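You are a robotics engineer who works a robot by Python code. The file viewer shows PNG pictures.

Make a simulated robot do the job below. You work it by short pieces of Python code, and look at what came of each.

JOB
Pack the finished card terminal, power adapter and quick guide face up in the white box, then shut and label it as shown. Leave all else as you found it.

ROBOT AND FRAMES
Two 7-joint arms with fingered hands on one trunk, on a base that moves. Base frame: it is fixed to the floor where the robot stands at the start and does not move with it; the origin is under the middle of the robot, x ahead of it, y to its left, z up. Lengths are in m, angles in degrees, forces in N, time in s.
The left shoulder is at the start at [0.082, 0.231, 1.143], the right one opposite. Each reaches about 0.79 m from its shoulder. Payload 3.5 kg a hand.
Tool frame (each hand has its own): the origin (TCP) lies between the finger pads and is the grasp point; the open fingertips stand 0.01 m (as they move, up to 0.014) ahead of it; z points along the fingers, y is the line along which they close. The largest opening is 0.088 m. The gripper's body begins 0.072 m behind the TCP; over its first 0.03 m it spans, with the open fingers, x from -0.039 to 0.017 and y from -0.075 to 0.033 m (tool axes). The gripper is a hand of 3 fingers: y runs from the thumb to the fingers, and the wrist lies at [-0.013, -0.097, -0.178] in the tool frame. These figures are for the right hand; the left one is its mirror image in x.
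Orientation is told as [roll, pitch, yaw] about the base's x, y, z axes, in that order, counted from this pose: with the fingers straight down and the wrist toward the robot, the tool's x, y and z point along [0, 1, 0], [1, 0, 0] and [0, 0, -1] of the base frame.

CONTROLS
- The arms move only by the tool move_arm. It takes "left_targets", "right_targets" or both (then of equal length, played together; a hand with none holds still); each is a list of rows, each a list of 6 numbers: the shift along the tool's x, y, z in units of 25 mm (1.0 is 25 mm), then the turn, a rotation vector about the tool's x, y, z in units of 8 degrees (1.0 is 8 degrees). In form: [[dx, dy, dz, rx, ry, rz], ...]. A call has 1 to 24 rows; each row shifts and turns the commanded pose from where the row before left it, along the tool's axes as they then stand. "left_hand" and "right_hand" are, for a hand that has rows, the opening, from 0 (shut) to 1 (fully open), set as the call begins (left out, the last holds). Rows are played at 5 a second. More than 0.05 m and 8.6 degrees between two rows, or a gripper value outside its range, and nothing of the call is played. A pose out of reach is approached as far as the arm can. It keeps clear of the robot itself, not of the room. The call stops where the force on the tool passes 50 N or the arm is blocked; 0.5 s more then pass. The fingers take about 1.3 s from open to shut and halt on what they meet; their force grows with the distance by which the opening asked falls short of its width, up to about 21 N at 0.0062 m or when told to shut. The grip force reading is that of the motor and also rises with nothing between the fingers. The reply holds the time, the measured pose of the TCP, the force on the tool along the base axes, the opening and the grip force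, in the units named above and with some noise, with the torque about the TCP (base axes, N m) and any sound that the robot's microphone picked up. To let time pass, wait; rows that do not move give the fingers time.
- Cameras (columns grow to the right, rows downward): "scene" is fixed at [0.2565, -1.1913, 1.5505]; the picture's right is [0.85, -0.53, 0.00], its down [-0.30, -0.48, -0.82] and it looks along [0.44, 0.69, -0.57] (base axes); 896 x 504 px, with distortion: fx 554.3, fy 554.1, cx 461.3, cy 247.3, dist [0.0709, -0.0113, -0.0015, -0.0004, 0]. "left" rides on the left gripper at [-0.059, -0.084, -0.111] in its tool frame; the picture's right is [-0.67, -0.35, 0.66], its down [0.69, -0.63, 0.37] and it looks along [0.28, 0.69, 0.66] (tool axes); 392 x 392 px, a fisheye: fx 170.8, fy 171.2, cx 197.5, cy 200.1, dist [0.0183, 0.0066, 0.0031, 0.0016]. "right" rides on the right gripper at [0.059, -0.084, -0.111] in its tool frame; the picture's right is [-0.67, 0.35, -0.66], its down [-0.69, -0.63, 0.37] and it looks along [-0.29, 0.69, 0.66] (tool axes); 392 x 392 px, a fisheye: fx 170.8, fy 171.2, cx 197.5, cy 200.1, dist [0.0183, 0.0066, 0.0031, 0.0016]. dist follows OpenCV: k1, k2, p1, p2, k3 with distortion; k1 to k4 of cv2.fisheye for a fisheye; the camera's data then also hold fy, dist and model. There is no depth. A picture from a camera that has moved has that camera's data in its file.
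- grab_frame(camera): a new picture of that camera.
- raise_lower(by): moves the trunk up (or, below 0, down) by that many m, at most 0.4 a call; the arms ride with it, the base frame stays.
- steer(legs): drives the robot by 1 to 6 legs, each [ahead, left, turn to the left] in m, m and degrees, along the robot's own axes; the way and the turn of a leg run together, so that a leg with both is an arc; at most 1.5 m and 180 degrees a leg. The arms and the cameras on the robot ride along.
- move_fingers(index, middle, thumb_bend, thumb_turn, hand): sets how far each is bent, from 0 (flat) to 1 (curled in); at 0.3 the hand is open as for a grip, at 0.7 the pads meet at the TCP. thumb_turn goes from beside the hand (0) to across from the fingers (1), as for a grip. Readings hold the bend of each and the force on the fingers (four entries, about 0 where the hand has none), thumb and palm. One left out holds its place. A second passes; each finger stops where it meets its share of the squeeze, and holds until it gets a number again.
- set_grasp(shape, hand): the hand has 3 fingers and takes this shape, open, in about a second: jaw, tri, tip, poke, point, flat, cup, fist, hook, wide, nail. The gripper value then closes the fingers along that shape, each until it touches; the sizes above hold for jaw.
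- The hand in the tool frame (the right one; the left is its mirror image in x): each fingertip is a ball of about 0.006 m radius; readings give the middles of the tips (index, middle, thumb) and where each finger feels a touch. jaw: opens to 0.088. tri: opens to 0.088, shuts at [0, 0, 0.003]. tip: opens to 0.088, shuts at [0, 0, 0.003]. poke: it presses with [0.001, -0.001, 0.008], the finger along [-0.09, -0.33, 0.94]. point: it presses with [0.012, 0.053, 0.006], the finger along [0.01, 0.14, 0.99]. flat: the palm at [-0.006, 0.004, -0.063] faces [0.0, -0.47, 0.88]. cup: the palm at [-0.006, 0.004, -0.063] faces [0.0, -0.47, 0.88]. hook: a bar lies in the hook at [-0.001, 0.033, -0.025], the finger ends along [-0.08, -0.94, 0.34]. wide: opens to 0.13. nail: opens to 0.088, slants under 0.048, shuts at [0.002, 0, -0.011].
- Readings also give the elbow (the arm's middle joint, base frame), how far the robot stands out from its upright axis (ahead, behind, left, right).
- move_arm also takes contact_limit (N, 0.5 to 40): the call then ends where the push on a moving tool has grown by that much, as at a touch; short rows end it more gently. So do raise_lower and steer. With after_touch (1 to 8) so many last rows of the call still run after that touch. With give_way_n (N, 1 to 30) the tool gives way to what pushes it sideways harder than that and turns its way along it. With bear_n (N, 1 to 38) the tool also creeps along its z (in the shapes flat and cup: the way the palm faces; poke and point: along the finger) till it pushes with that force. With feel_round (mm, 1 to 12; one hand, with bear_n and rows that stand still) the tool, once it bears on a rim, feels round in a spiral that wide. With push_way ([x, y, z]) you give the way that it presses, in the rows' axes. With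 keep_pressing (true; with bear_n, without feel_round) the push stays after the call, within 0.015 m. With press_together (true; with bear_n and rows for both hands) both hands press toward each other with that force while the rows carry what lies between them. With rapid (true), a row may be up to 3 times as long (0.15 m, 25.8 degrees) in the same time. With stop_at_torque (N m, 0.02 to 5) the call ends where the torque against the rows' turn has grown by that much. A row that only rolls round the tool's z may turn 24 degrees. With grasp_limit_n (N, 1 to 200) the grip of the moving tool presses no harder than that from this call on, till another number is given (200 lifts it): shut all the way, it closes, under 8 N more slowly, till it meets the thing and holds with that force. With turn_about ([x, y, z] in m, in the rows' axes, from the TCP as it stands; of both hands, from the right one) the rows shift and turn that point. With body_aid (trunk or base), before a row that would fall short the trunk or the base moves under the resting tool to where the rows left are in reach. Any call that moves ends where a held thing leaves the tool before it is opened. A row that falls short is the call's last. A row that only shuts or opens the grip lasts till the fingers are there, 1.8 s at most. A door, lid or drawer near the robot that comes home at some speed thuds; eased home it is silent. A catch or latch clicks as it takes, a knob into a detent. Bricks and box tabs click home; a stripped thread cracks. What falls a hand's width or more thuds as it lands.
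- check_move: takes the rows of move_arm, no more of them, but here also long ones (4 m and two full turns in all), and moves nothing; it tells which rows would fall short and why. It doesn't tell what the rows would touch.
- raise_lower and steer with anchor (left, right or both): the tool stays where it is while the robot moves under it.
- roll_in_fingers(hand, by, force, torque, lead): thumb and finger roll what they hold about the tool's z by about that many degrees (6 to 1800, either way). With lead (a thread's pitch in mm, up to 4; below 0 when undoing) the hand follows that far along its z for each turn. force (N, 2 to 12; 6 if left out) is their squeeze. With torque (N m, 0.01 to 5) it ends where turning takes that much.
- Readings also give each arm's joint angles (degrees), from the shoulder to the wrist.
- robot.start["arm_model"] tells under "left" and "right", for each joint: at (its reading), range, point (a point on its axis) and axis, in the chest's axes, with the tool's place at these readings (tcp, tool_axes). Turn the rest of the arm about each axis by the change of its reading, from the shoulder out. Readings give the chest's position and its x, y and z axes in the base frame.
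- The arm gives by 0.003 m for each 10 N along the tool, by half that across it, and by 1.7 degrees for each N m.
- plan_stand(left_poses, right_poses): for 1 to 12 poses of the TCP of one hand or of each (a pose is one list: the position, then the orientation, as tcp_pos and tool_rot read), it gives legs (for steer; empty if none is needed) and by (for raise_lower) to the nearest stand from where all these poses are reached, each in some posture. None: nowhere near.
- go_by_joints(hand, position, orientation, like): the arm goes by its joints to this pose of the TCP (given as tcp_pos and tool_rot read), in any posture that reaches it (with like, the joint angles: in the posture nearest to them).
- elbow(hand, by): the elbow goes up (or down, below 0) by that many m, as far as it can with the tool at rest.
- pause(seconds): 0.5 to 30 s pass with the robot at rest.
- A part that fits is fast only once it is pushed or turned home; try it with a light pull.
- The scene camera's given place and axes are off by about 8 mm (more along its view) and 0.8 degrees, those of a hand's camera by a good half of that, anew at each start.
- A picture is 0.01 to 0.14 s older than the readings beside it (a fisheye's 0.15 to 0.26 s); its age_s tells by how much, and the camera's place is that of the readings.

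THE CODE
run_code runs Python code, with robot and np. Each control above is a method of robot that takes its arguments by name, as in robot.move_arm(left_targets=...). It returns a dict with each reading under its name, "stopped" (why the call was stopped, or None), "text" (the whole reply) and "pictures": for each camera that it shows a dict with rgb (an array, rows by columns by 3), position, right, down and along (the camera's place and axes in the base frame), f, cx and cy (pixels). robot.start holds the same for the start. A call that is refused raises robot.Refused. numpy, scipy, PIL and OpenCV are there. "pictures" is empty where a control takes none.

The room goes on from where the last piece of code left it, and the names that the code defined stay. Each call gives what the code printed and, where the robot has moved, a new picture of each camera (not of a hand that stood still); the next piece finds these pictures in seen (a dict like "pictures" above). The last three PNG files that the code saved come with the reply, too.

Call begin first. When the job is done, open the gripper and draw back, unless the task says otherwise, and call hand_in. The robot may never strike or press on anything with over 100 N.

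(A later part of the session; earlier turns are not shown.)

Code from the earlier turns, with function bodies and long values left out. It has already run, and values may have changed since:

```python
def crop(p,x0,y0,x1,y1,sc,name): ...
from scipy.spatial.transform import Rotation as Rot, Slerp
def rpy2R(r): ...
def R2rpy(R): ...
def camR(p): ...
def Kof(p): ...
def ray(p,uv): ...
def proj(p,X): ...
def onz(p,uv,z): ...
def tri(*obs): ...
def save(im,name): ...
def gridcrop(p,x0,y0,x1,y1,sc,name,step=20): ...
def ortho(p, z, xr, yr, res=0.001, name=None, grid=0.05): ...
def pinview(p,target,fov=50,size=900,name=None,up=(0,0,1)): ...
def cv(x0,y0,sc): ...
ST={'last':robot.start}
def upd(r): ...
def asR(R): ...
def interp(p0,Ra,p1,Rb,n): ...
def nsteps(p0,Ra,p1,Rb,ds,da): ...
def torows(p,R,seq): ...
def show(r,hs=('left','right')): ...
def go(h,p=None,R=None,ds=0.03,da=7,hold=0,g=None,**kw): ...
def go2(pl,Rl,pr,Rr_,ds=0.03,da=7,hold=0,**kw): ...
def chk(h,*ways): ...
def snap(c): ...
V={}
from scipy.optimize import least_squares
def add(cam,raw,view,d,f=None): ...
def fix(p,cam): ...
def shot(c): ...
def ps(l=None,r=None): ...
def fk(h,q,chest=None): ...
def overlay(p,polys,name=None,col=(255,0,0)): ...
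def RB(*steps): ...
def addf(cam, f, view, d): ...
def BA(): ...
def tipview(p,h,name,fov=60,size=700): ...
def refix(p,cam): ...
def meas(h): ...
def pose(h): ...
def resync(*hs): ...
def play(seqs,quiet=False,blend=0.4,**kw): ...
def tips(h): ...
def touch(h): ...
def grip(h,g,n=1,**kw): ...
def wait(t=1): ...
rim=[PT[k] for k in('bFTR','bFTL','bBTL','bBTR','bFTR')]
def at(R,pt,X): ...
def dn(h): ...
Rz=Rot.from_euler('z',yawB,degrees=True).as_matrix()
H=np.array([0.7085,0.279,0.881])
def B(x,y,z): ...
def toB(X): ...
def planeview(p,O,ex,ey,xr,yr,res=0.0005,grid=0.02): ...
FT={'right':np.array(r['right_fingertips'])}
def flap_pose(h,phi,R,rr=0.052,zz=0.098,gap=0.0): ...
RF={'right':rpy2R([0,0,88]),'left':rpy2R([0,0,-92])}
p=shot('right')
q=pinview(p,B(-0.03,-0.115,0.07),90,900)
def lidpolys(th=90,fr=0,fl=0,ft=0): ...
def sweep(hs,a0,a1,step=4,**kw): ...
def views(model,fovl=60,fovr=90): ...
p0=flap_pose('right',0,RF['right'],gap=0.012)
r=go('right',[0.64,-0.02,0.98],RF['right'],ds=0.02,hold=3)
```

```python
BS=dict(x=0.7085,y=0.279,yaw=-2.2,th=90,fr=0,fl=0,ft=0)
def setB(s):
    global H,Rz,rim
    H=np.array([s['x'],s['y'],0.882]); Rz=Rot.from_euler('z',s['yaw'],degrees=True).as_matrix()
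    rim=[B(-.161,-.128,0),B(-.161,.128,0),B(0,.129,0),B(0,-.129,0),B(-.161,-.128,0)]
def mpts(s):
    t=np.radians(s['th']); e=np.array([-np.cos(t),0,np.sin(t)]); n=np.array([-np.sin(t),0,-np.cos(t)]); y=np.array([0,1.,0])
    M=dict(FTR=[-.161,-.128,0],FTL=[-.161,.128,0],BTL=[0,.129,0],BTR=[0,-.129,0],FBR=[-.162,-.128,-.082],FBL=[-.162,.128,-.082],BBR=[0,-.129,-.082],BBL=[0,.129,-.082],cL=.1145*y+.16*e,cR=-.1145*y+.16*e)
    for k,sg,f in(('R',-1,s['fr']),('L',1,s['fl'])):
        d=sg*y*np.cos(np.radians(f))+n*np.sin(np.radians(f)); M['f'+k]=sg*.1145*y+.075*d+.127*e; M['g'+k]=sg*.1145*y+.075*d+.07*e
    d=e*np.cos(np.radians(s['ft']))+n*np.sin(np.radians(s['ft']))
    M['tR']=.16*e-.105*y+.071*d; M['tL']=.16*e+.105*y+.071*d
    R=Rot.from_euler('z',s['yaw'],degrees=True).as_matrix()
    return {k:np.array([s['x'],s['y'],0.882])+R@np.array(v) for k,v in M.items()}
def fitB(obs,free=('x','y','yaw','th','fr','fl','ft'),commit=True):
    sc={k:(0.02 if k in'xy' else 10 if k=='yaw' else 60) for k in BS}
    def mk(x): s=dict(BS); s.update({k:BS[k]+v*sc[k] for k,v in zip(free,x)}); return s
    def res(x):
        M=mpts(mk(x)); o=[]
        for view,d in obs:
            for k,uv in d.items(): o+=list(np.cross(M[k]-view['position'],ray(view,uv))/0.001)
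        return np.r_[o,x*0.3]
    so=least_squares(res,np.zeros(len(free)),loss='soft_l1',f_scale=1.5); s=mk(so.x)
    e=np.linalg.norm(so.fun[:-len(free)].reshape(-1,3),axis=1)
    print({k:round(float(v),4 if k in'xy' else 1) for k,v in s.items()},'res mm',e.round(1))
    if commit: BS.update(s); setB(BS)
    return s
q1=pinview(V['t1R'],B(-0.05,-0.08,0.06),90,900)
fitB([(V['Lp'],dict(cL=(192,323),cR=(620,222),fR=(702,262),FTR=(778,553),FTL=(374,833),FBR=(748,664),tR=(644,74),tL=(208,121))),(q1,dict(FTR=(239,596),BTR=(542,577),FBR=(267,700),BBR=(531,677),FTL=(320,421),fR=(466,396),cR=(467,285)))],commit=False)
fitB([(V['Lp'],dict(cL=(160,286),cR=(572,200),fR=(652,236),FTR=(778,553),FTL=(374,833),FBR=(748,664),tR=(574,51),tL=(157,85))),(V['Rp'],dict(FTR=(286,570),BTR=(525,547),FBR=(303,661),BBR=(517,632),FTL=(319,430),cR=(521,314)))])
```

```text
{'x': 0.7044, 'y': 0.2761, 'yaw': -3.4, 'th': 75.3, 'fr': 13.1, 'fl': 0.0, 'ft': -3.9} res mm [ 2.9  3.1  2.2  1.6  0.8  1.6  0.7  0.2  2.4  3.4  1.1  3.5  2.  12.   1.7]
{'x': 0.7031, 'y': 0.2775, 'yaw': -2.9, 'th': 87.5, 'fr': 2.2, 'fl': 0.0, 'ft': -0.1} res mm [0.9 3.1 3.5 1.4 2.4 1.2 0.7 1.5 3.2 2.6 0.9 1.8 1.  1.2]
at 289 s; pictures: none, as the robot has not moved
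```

```python
def lidpt(y,e,n=0,s=None):
    s=s or BS; t=np.radians(s['th']); return B(*(e*np.array([-np.cos(t),0,np.sin(t)])+n*np.array([-np.sin(t),0,-np.cos(t)])+[0,y,0]))
Rl=RB(('y',-2),('z',BS['yaw'])); pp=lidpt(-0.072,0.196); print(pp)
chk('left',([0.58,0.35,1.17],Rl),(pp+[0,0,0.08],Rl),(pp,Rl))
r=go('left',[0.58,0.35,1.17],Rl,quiet=True)
r=go('left',pp+[0,0,0.08],Rl,g=0.6,quiet=True)
r=go('left',pp,Rl,ds=0.008,hold=2,contact_limit=3)
p=shot('right'); q=pinview(p,pp,50,800); overlay(q,lidpolys(BS['th'])+[[t] for t in tips('left')],'a.png')
sc=shot('scene'); q=pinview(sc,pp,16,800); overlay(q,lidpolys(BS['th'])+[[t] for t in tips('left')],'b.png')
```

```text
[0.6907 0.206  1.0778]
every row is in reach
left fingertips at the last pose, as now bent (base frame): [[0.738, 0.198, 1.077], [0.74, 0.212, 1.076], [0.639, 0.209, 1.075]]
left pos [0.6914, 0.2049, 1.0774] rot [0.1, -2.0, -2.9] F [0.1, 0.6, 0.2] gap 0.0537 gf 0.1 ff [0.0, 0.1, 0.1, 0.0, 0.0, 0.1] J [112.0, 31.7, -70.4, 90.6, 101.1, -108.1, 115.0]
  > left joints allow a turn about the tool's z of: [130.0, -60.0]
at 297 s; pictures: scene, left, a.png, b.png
```

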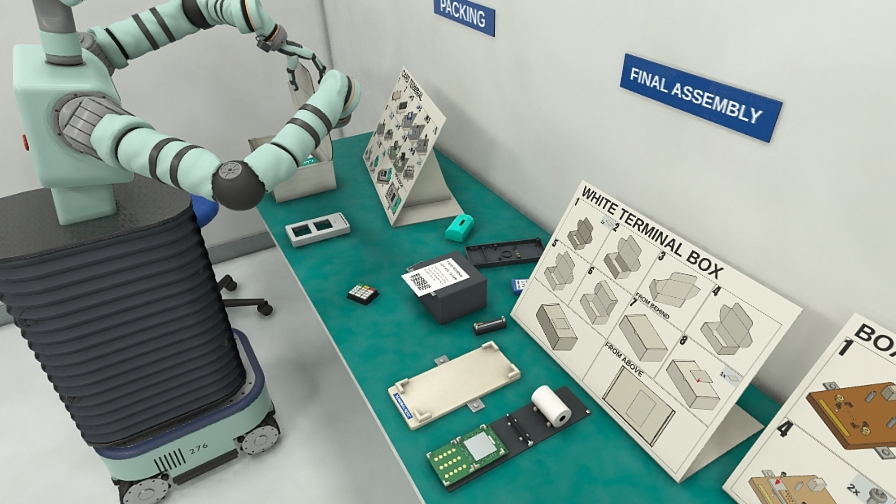

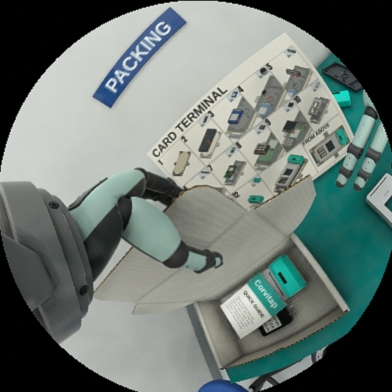

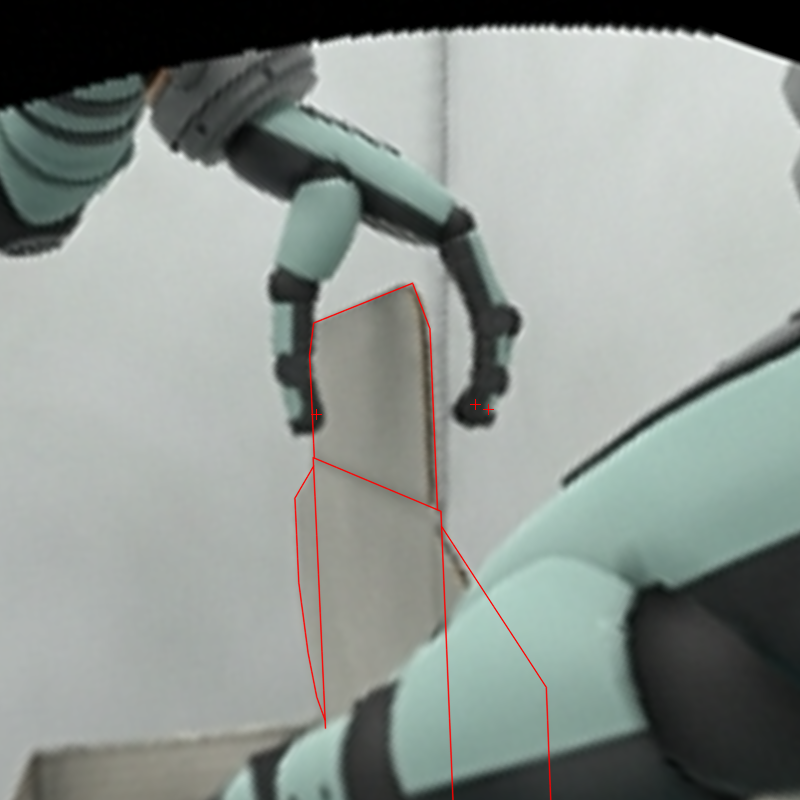

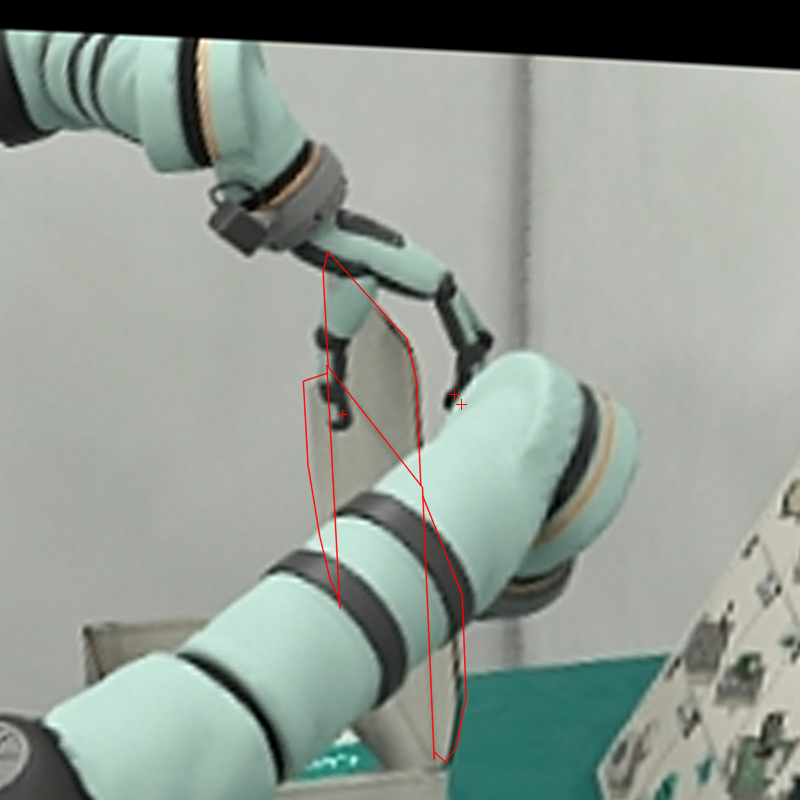

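```python
grip('left',0.0,1,grasp_limit_n=14); r=wait(1); show(r,['left']); print(touch('left'))
BS['th']=90.5
r=go('left',lidpt(-0.072,0.196),RB(('z',BS['yaw'])),ds=0.002,hold=2)
RF={'right':rpy2R([0,-8,90+BS['yaw']]),'left':rpy2R([0,-8,-90+BS['yaw']])}
def flap_pose(h,phi,R,rr=0.056,zz=0.102,gap=0.0):
    s=-1 if h=='right' else 1; a=np.radians(phi)
    d=Rz@np.array([-np.sin(a),s*np.cos(a),0]); n=Rz@np.array([np.cos(a),s*np.sin(a),0])
    T=FT[h][:2]@R.T; m=T.mean(0); off=-((T-m)@n).min()+0.0075+gap
    return B(0,s*0.1145,zz)+rr*d+off*n-m
p0=flap_pose('right',0,RF['right'],gap=0.010)
r=go('right',p0+[0,-0.06,0],RF['right'],ds=0.02,quiet=True)
r=go('right',p0,RF['right'],ds=0.008,quiet=True)
r=go('right',flap_pose('right',0,RF['right']),RF['right'],ds=0.004,quiet=True)
r=sweep(['right'],0,50,contact_limit=6); print(r.get('right_mean force'),r.get('left_mean force'),touch('right'))
def views(fovl=90,fovr=90,tl=(-0.05,-0.08,0.06),tr=(-0.05,-0.08,0.08),**m):
    s=dict(BS); s.update(m); polys=[rim]+lidpolys(s['th'],s['fr'],s['fl'],s['ft'])
    p=shot('left'); V['L']=p; q=pinview(p,B(*tl),fovl,900); overlay(q,polys,'a.png'); V['Lp']=q
    p=shot('right'); V['R']=p; q=pinview(p,B(*tr),fovr,900); overlay(q,polys,'b.png'); V['Rp']=q
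views(fr=50)
```

```text
left pos [0.6906, 0.206, 1.0782] rot [0.1, -2.1, -2.8] F [0.6, 0.8, 0.6] gap 0.0 gf 14.5 ff [11.2, 3.2, 0.0, 0.0, 14.0, 0.1] J [112.0, 31.7, -70.4, 90.7, 101.1, -108.2, 115.1]
[array([0.6885, 0.1984, 1.0759]), array([0.6893, 0.2158, 1.075 ]), array([0.6858, 0.2057, 1.0751])]
left pos [0.701, 0.2048, 1.0775] rot [0.0, -0.1, -3.1] F [-0.7, -0.8, -0.8] gap 0.0 gf 13.8 ff [11.5, 3.0, 0.1, 0.0, 14.3, 0.0] J [111.4, 30.7, -69.5, 86.3, 101.8, -107.3, 110.9]
  > left joints allow a turn about the tool's z of: [120.0, -60.0]
right pos [0.6551, 0.038, 0.9538] rot [0.0, -7.8, 86.8] F [1.9, -1.1, -1.6] gap 0.0807 gf 0.2 ff [2.3, 0.1, 0.0, 0.1, 0.1, 0.0] J [52.0, 59.2, -22.2, 93.8, 137.2, -100.0, -20.8]
  > right joints allow a turn about the tool's z of: [140.0, -40.0]
[1.41, -1.81, -0.36] [-1.89, -0.04, -0.33] [array([0.6468, 0.1223, 0.9891]), None, None]
at 311 s; pictures: scene, right, left, a.png, b.png
```

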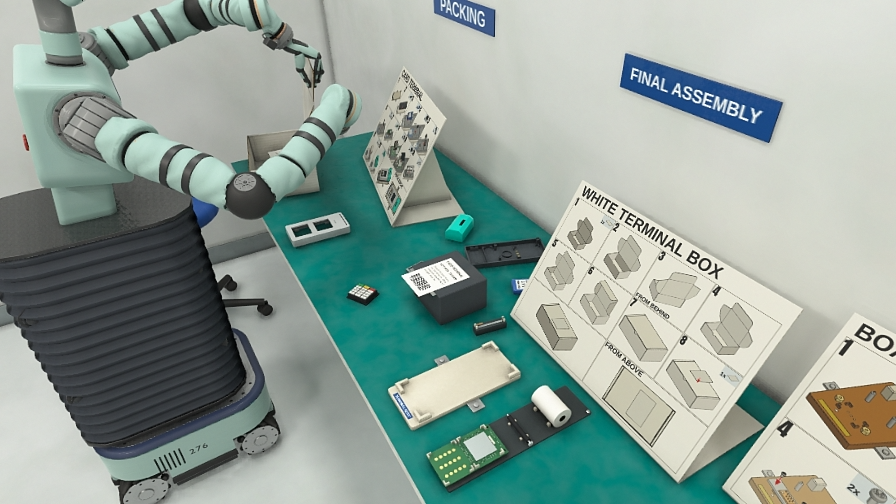

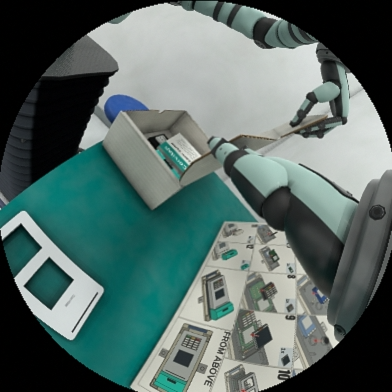

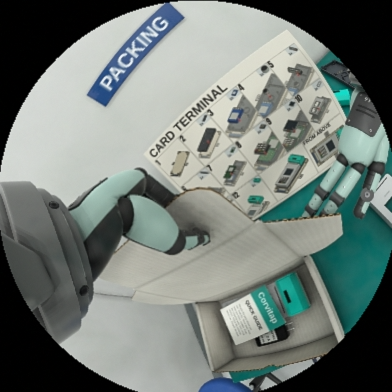

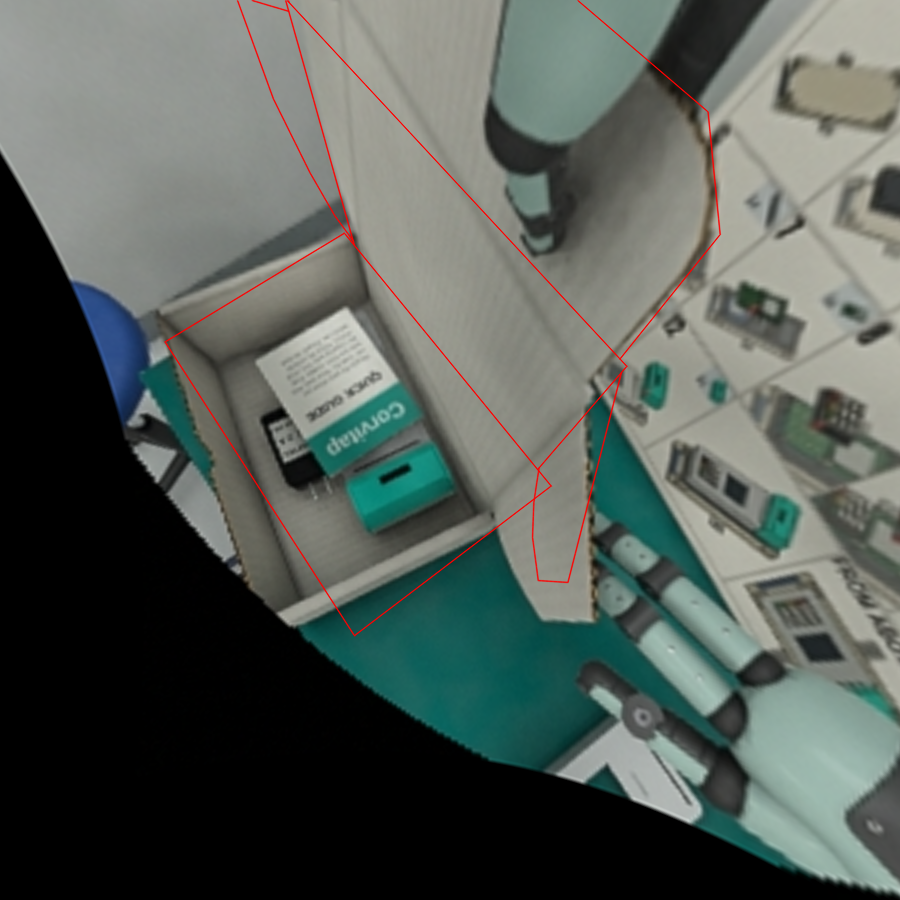

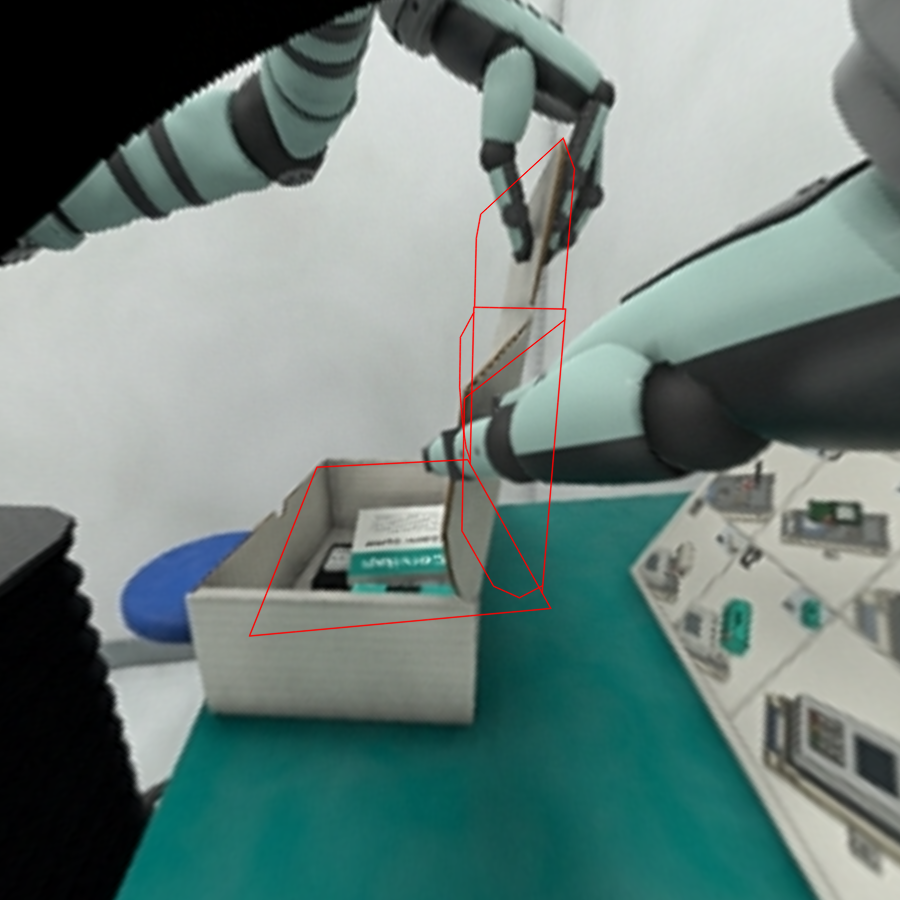

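```python
s2=fitB([(V['Lp'],dict(cR=(590,381),fR=(594,622),gR=(540,618),BTR=(497,527),FTR=(290,627),FTL=(158,314),BTL=(345,232))),(V['Rp'],dict(FTR=(186,596),BTR=(481,601),FBR=(209,713),BBR=(474,722),FTL=(325,459),cR=(531,305),fR=(464,388)))])
print({k:v.round(3) for k,v in mpts(BS).items()})
print(ST['last']['left_torque'],ST['last']['right_torque'])
```

```text
{'x': 0.6838, 'y': 0.2805, 'yaw': -12.7, 'th': 98.7, 'fr': 21.7, 'fl': 0.0, 'ft': -0.1} res mm [4.8 0.9 0.3 6.8 9.  3.1 1.4 5.9 5.5 3.4 0.7 1.4 3.6 4.3]
{'FTR': array([0.499, 0.191, 0.882]), 'FTL': array([0.555, 0.441, 0.882]), 'BTL': array([0.712, 0.406, 0.882]), 'BTR': array([0.655, 0.155, 0.882]), 'FBR': array([0.498, 0.191, 0.8  ]), 'FBL': array([0.554, 0.441, 0.8  ]), 'BBR': array([0.655, 0.155, 0.8  ]), 'BBL': array([0.712, 0.406, 0.8  ]), 'cL': array([0.732, 0.387, 1.04 ]), 'cR': array([0.682, 0.163, 1.04 ]), 'fR': array([0.635, 0.103, 1.012]), 'gR': array([0.627, 0.105, 0.955]), 'fL': array([0.744, 0.461, 1.008]), 'gL': array([0.736, 0.463, 0.951]), 'tR': array([0.695, 0.17 , 1.11 ]), 'tL': array([0.741, 0.375, 1.11 ])}
[0.06, 0.07, -0.02] [-0.05, 0.08, -0.12]
at 311 s; pictures: none, as the robot has not moved
```

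```python
pc=pose('right')[0]
r=go('right',pc+[0.03,-0.012,0],RF['right'],ds=0.003,quiet=True)
r=go('right',pc+[0.04,-0.06,0],RF['right'],ds=0.01,hold=3); print(r.get('left_mean force'))
views()
```

```text
right pos [0.6946, -0.0202, 0.9544] rot [0.2, -7.8, 87.1] F [-0.6, -0.1, 0.4] gap 0.0807 gf 0.0 ff [0.0, 0.0, 0.0, 0.0, 0.0, 0.0] J [56.9, 59.1, -23.0, 76.2, 143.7, -109.3, -29.5]
  > right joints allow a turn about the tool's z of: [160.0, -30.0]
[-0.9, 0.81, 0.24]
at 315 s; pictures: scene, right, a.png, b.png
```

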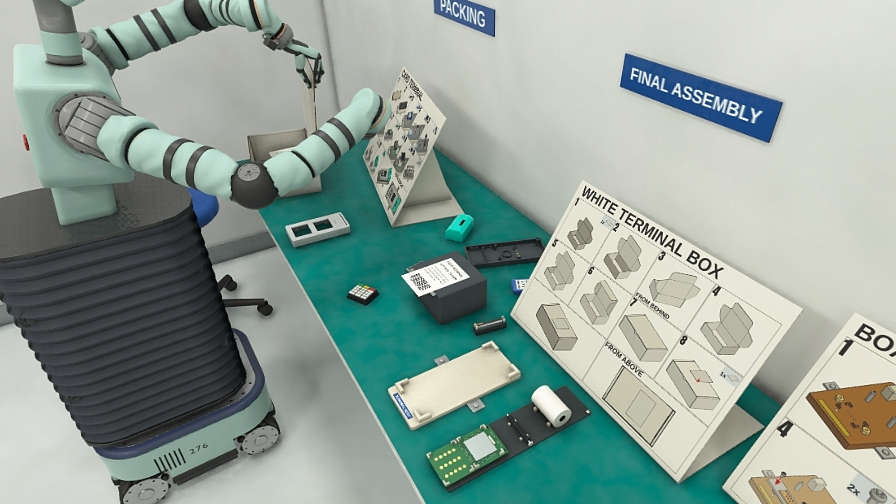

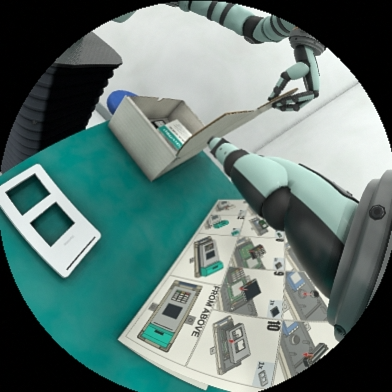

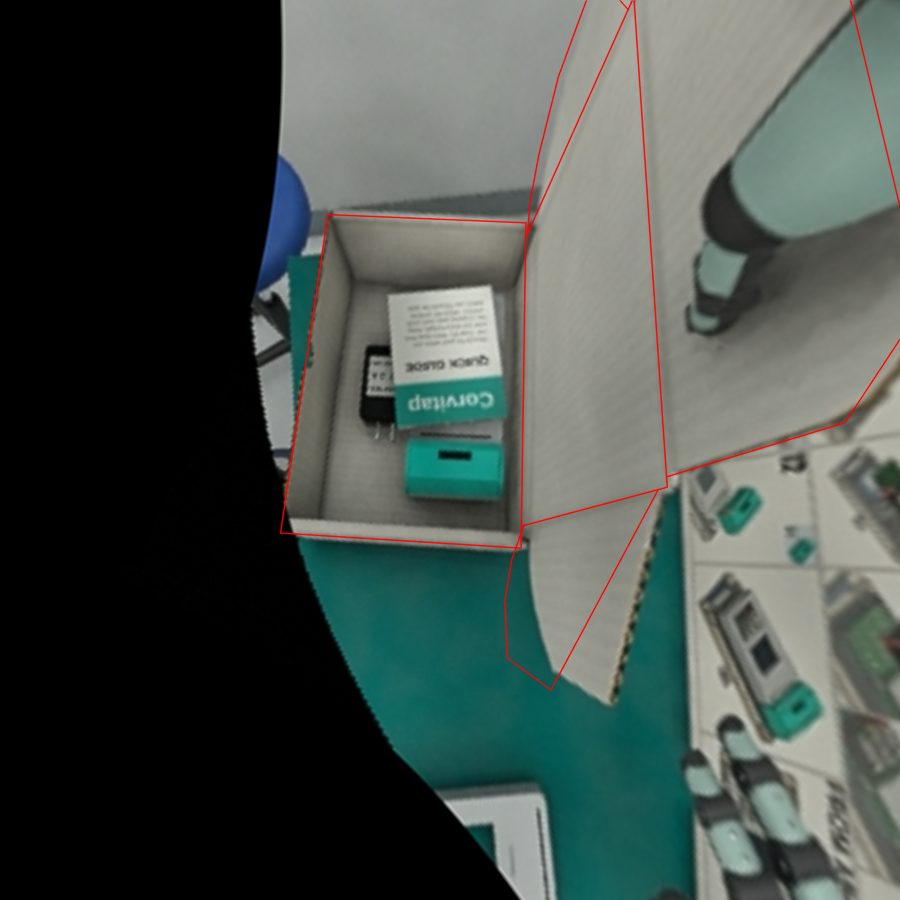

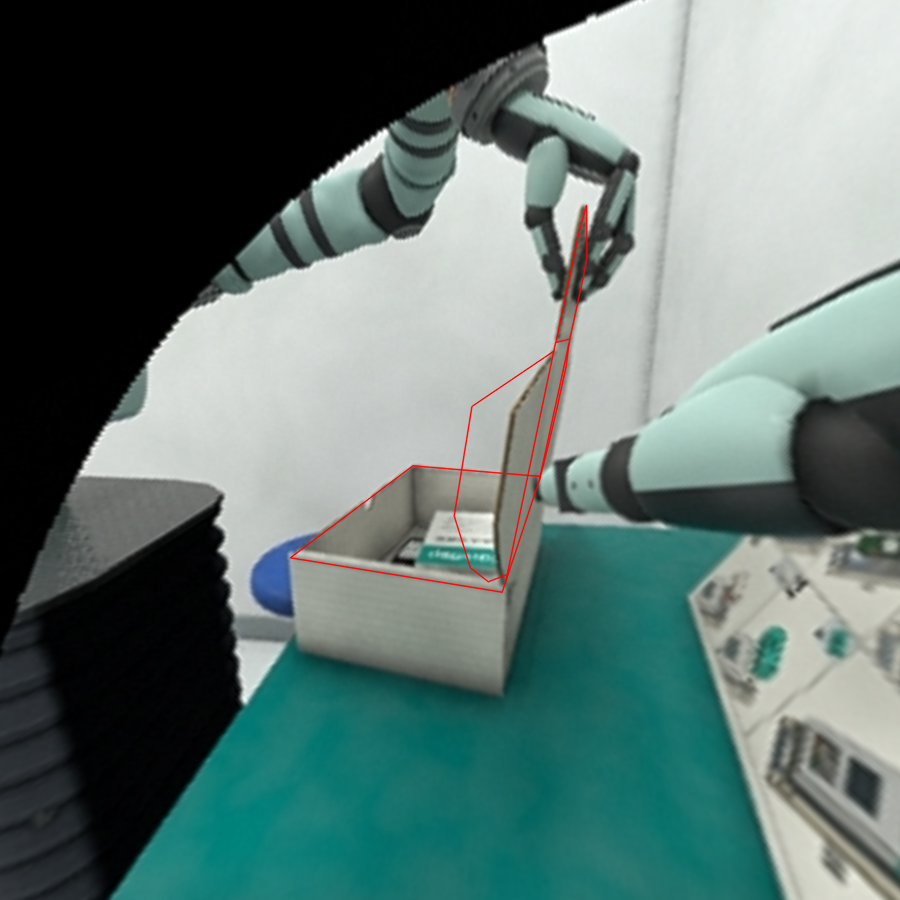

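```python
r=grip('left',0.7,2,grasp_limit_n=200)
r=go('left',pose('left')[0]+[-0.008,0,0.075],None,ds=0.01,quiet=True)
r=go('left',[0.56,0.46,1.10],[0,0,-25],quiet=True,g=1.0)
r=go('right',[0.55,0.0,0.98],[0,0,88],quiet=True)
upd(robot.set_grasp(shape='wide',hand='right')); grip('right',0.85,1)
r=go('right',[0.50,0.10,0.96],[0,0,88],hold=2)
views(70,80,tl=(-0.07,0,0.03),tr=(-0.08,0,0.03),th=91,fr=4)
chk('right',([0.48,0.29,0.94],[0,0,92]),([0.48,0.29,0.86],[0,0,92]),([0.535,0.29,0.86],[0,0,92]))
```

```text
right pos [0.5007, 0.0998, 0.959] rot [0.1, -0.2, 88.1] F [-0.1, -0.1, 0.0] gap 0.1106 gf 0.1 ff [0.0, 0.0, 0.0, 0.0, 0.0, 0.1] J [44.3, 69.7, -21.8, 133.8, 127.4, -88.2, 3.0]
  > right joints allow a turn about the tool's z of: [30.0, -60.0]
every row is in reach
right fingertips at the last pose, as now bent (base frame): [[0.528, 0.349, 0.864], [0.541, 0.35, 0.864], [0.537, 0.227, 0.865]]
at 327 s; pictures: scene, right, left, a.png, b.png
```

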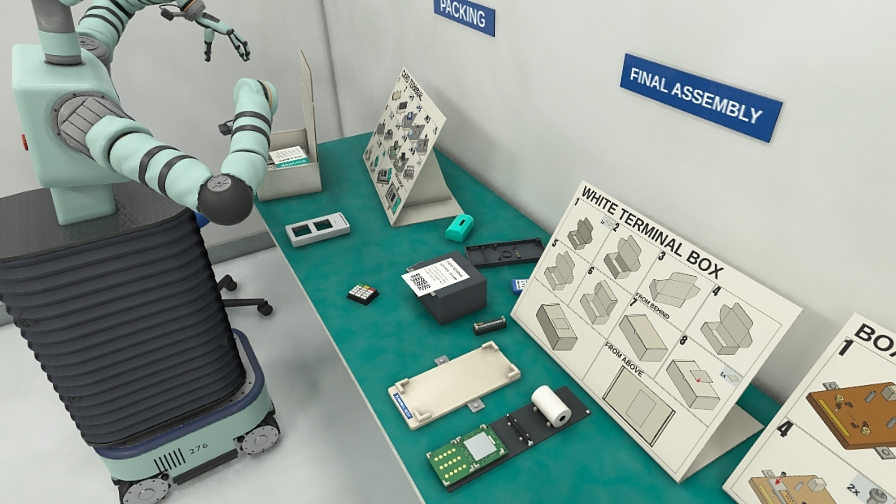

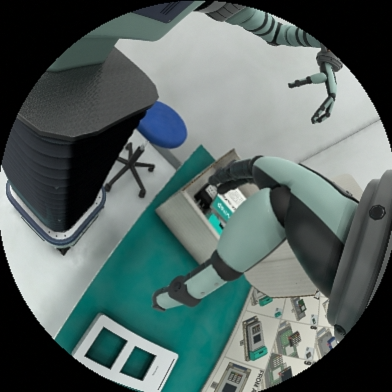

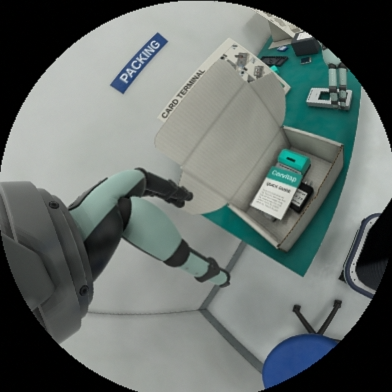

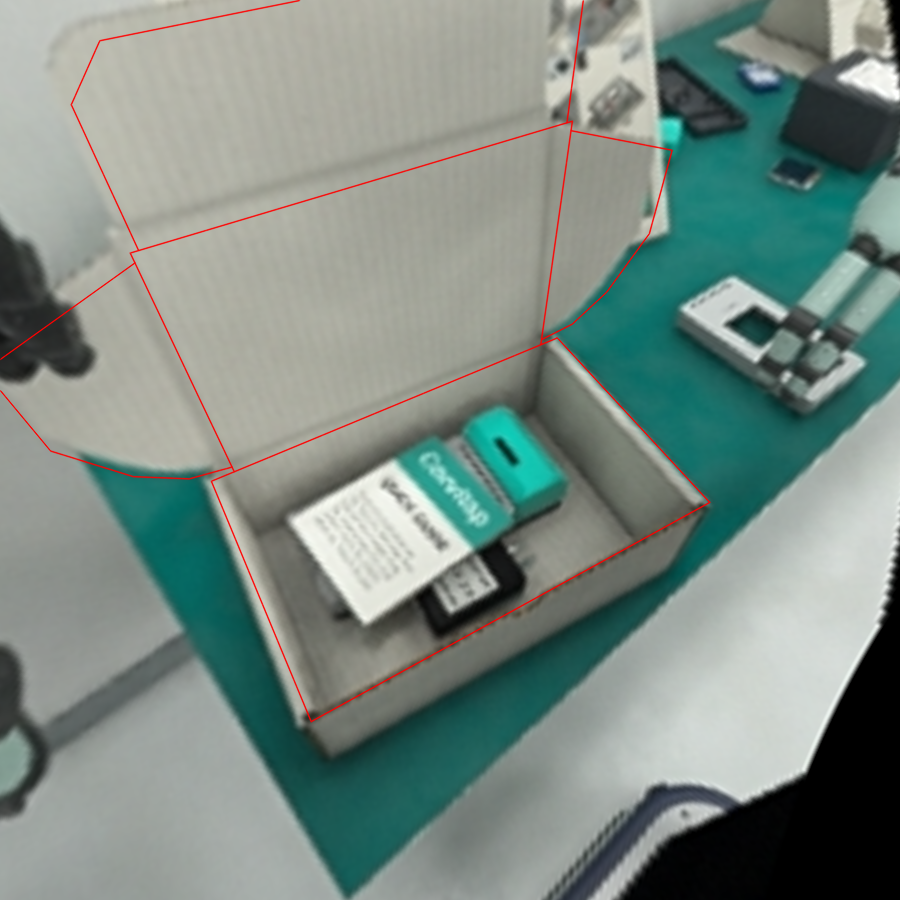

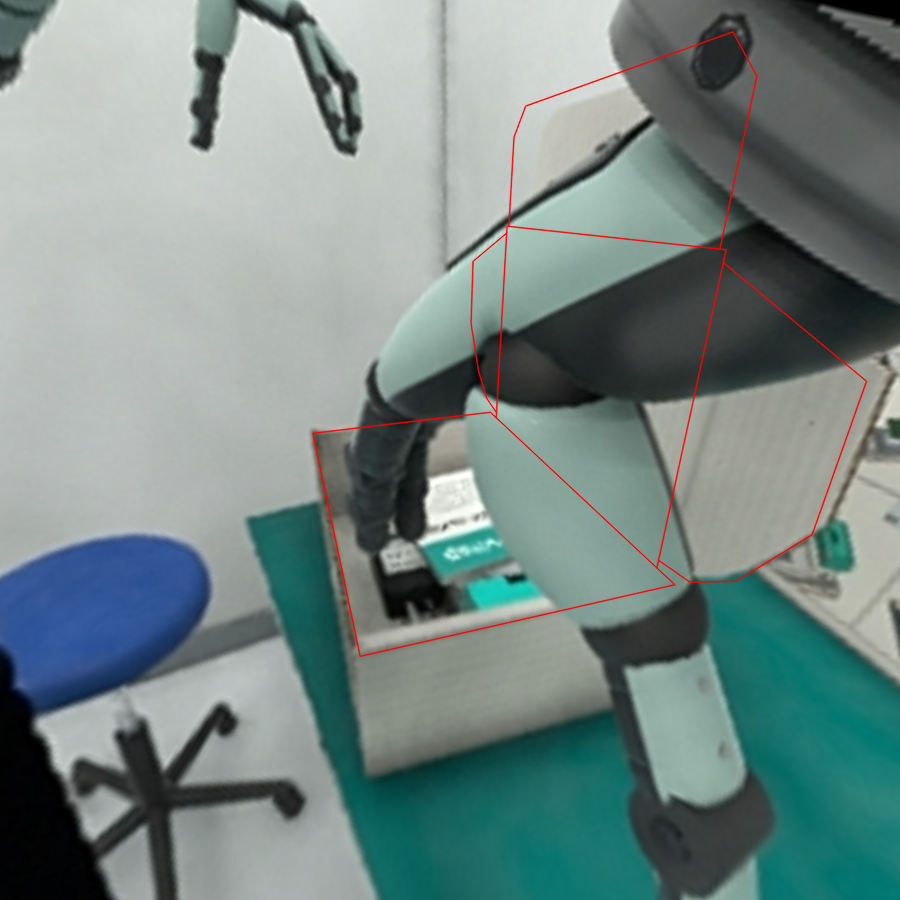

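```python
Rp=RB(('z',92),('y',-6))
r=go('right',[0.48,0.292,0.94],Rp,quiet=True)
r=go('right',[0.482,0.292,0.848],Rp,ds=0.012,quiet=True,contact_limit=4)
r=go('right',[0.538,0.292,0.848],Rp,ds=0.003,hold=2,contact_limit=6); print(touch('right'))
r=go('right',[0.52,0.292,0.85],Rp,ds=0.005,quiet=True)
r=go('right',[0.51,0.27,0.95],Rp,ds=0.02,quiet=True)
r=go('right',[0.56,0.03,0.98],[0,0,55],hold=2,quiet=True)
BS.update(x=0.708,y=0.285,yaw=-2,th=95,fr=4); setB(BS)
views(75,80,tl=(-0.07,0,0.06),tr=(-0.08,0,0.06))
```

```text
right pos [0.5362, 0.2907, 0.8478] rot [-6.2, 0.3, 91.9] F [-2.6, -0.6, -0.2] gap 0.1102 gf 0.0 ff [0.1, 0.0, 0.0, 0.1, 2.7, 0.1] J [55.8, 32.2, -51.7, 116.8, 86.3, -84.6, 10.4]
  > right joints allow a turn about the tool's z of: [110.0, -250.0]
[None, None, array([0.5439, 0.2289, 0.8541])]
at 344 s; pictures: scene, right, a.png, b.png
```

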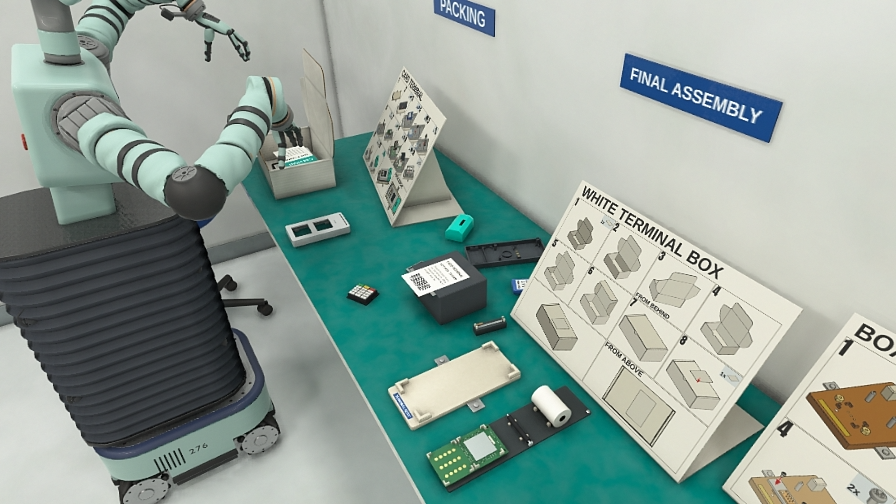

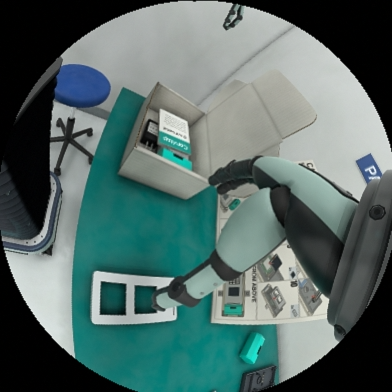

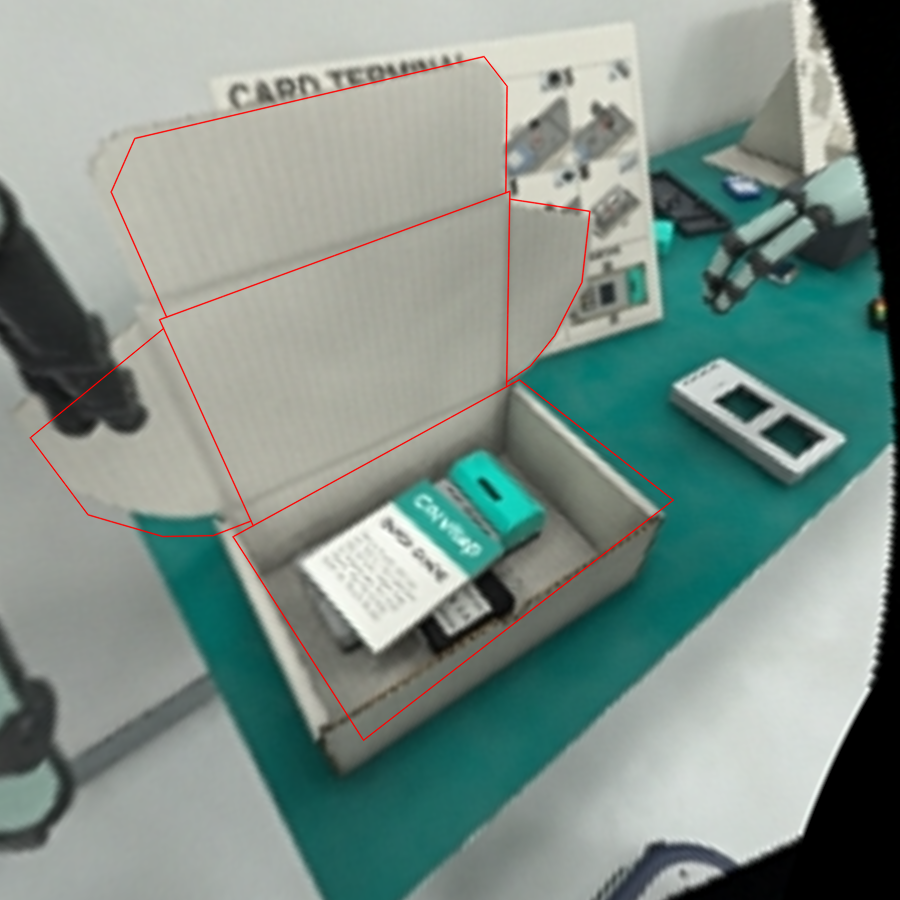

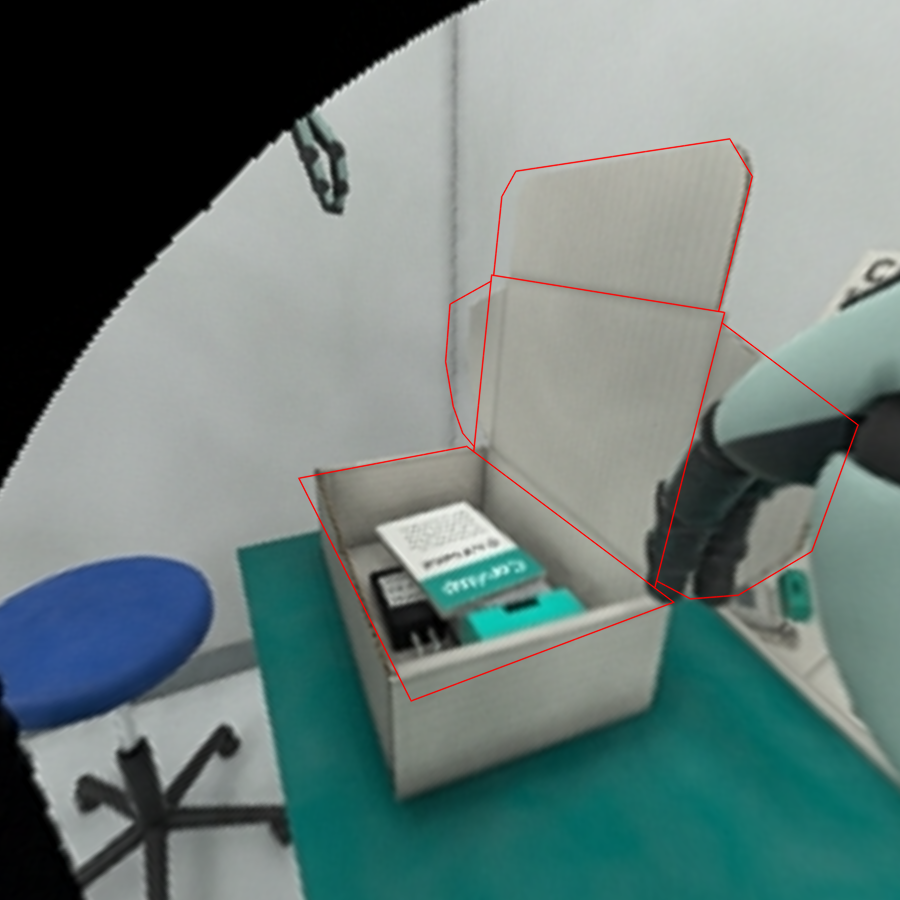

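```python
fitB([(V['Lp'],dict(FTR=(664,514),FTL=(321,738),FBL=(343,775),FBR=(634,578),BTR=(519,384),BTL=(218,519),cL=(137,308),cR=(507,192),fR=(584,212),fL=(13,413))),(V['Rp'],dict(FTR=(391,682),FBR=(398,799),BBR=(651,706),FTL=(315,470),BTR=(668,604),cR=(721,312)))],free=('x','y','yaw','th','fr','fl'))
```

```text
{'x': 0.7142, 'y': 0.2877, 'yaw': -6.4, 'th': 96.0, 'fr': -3.2, 'fl': 0.1, 'ft': -0.1} res mm [1.1 2.9 0.8 2.2 0.6 2.6 4.  0.1 0.3 1.4 1.6 1.9 4.2 2.3 2.8 0.2]
at 344 s; pictures: none, as the robot has not moved
```

```python
BS['fr']=1
r=go('right',[0.52,0.05,1.08],[0,0,20],quiet=True)
upd(robot.set_grasp(shape='flat',hand='right')); r=wait(1); FT['right']=np.array(r['right_fingertips']); print(FT['right'])
fv=np.array([0,.882,.471]); nv=np.array([0,-.471,.882]); print(FT['right']@fv,FT['right']@nv)
Rt=RB(('y',-28.1),('z',BS['yaw']))
def tuck_edge(th,ph,r=0.077,o=0.0):
    a=np.radians(th); b=np.radians(th-ph)
    return B(*(0.16*np.array([-np.cos(a),0,np.sin(a)])+r*np.array([-np.cos(b),0,np.sin(b)])+o*np.array([np.sin(b),0,np.cos(b)])))
padpt=0.046*fv-0.0508*nv
def tuck_pose(th,ph):
    if th-ph>=0: return tuck_edge(th,ph,0.077,0.0015)-Rt@padpt
    tip=FT['right'][1]*[0,1,1]
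    return tuck_edge(th,ph,0.077-(tip@fv-0.046),0.0075)-Rt@tip
print([tuck_pose(*a).round(3) for a in((96,0),(83,4),(92,90),(92,94),(92,150))])
chk('right',(tuck_pose(96,0)+[-0.08,0,0.03],Rt),*[(tuck_pose(*a),Rt) for a in((96,0),(92,45),(92,90),(92,150))])
r=go('left',[0.64,0.64,1.04],[0,-10,-60],hold=1)
r=go('right',tuck_pose(96,0)+[-0.12,0,0.03],Rt,quiet=True)
r=go('right',tuck_pose(96,0)+[0,0,0.018],Rt,ds=0.015,hold=2)
views(70,90,tl=(-0.05,0,0.12),tr=(0,0,0.2))
```

```text
[[ 0.0107  0.0806 -0.0203]
 [-0.0084  0.0888 -0.0163]
 [ 0.034   0.0471 -0.0391]]
[0.0615 0.0706 0.0231] [-0.0559 -0.0562 -0.0567]
[array([0.695, 0.29 , 1.067]), array([0.636, 0.296, 1.066]), array([0.598, 0.301, 0.995]), array([0.597, 0.301, 0.991]), array([0.616, 0.299, 0.945])]
right hand would fall short: row 4, 5 (row 4: joint 7 at its end (1 is at the shoulder); short by 0.019 m and 0.0 degrees; another posture of the arm reaches the last pose; with body_aid the robot looks for a place from which the rows are in reach)
right fingertips at the last pose, as now bent (base frame): [[0.678, 0.303, 1.002], [0.685, 0.283, 1.001], [0.642, 0.331, 1.002]]
left pos [0.6382, 0.6381, 1.0401] rot [0.1, -10.1, -59.9] F [0.0, -0.5, 1.4] gap 0.0823 gf 0.0 ff [0.1, 0.0, 0.0, 0.1, 0.0, 0.1] J [49.2, 101.0, -35.3, 94.9, 159.8, -71.8, -36.7]
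  > left joints allow a turn about the tool's z of: [30.0, -140.0]
right pos [0.5287, 0.0864, 1.0846] rot [-0.9, -3.6, 16.2] F [-0.5, -0.2, -0.2] gap 0.0807 gf 0.1 ff [0.1, 0.1, 0.0, 0.0, 0.0, 0.1] J [65.3, 54.2, -7.4, 144.1, 148.3, -163.1, 134.0]
  > right hand out of reach, approached as far as the arm can: row 2 (row 2: joint 4, 6 at its end (1 is at the shoulder); short by 0.018 m and 3.0 degrees)
  > right joints allow a turn about the tool's z of: [0.0, -90.0]
right pos [0.6957, 0.2891, 1.0855] rot [0.1, -27.8, -6.2] F [0.3, 0.2, 0.0] gap 0.0807 gf 0.1 ff [0.0, 0.0, 0.0, 0.1, 0.0, 0.0] J [95.3, 27.3, -59.2, 107.3, 78.2, -139.5, 137.7]
  > right joints allow a turn about the tool's z of: [10.0, -190.0]
at 356 s; pictures: scene, right, left, a.png, b.png
```

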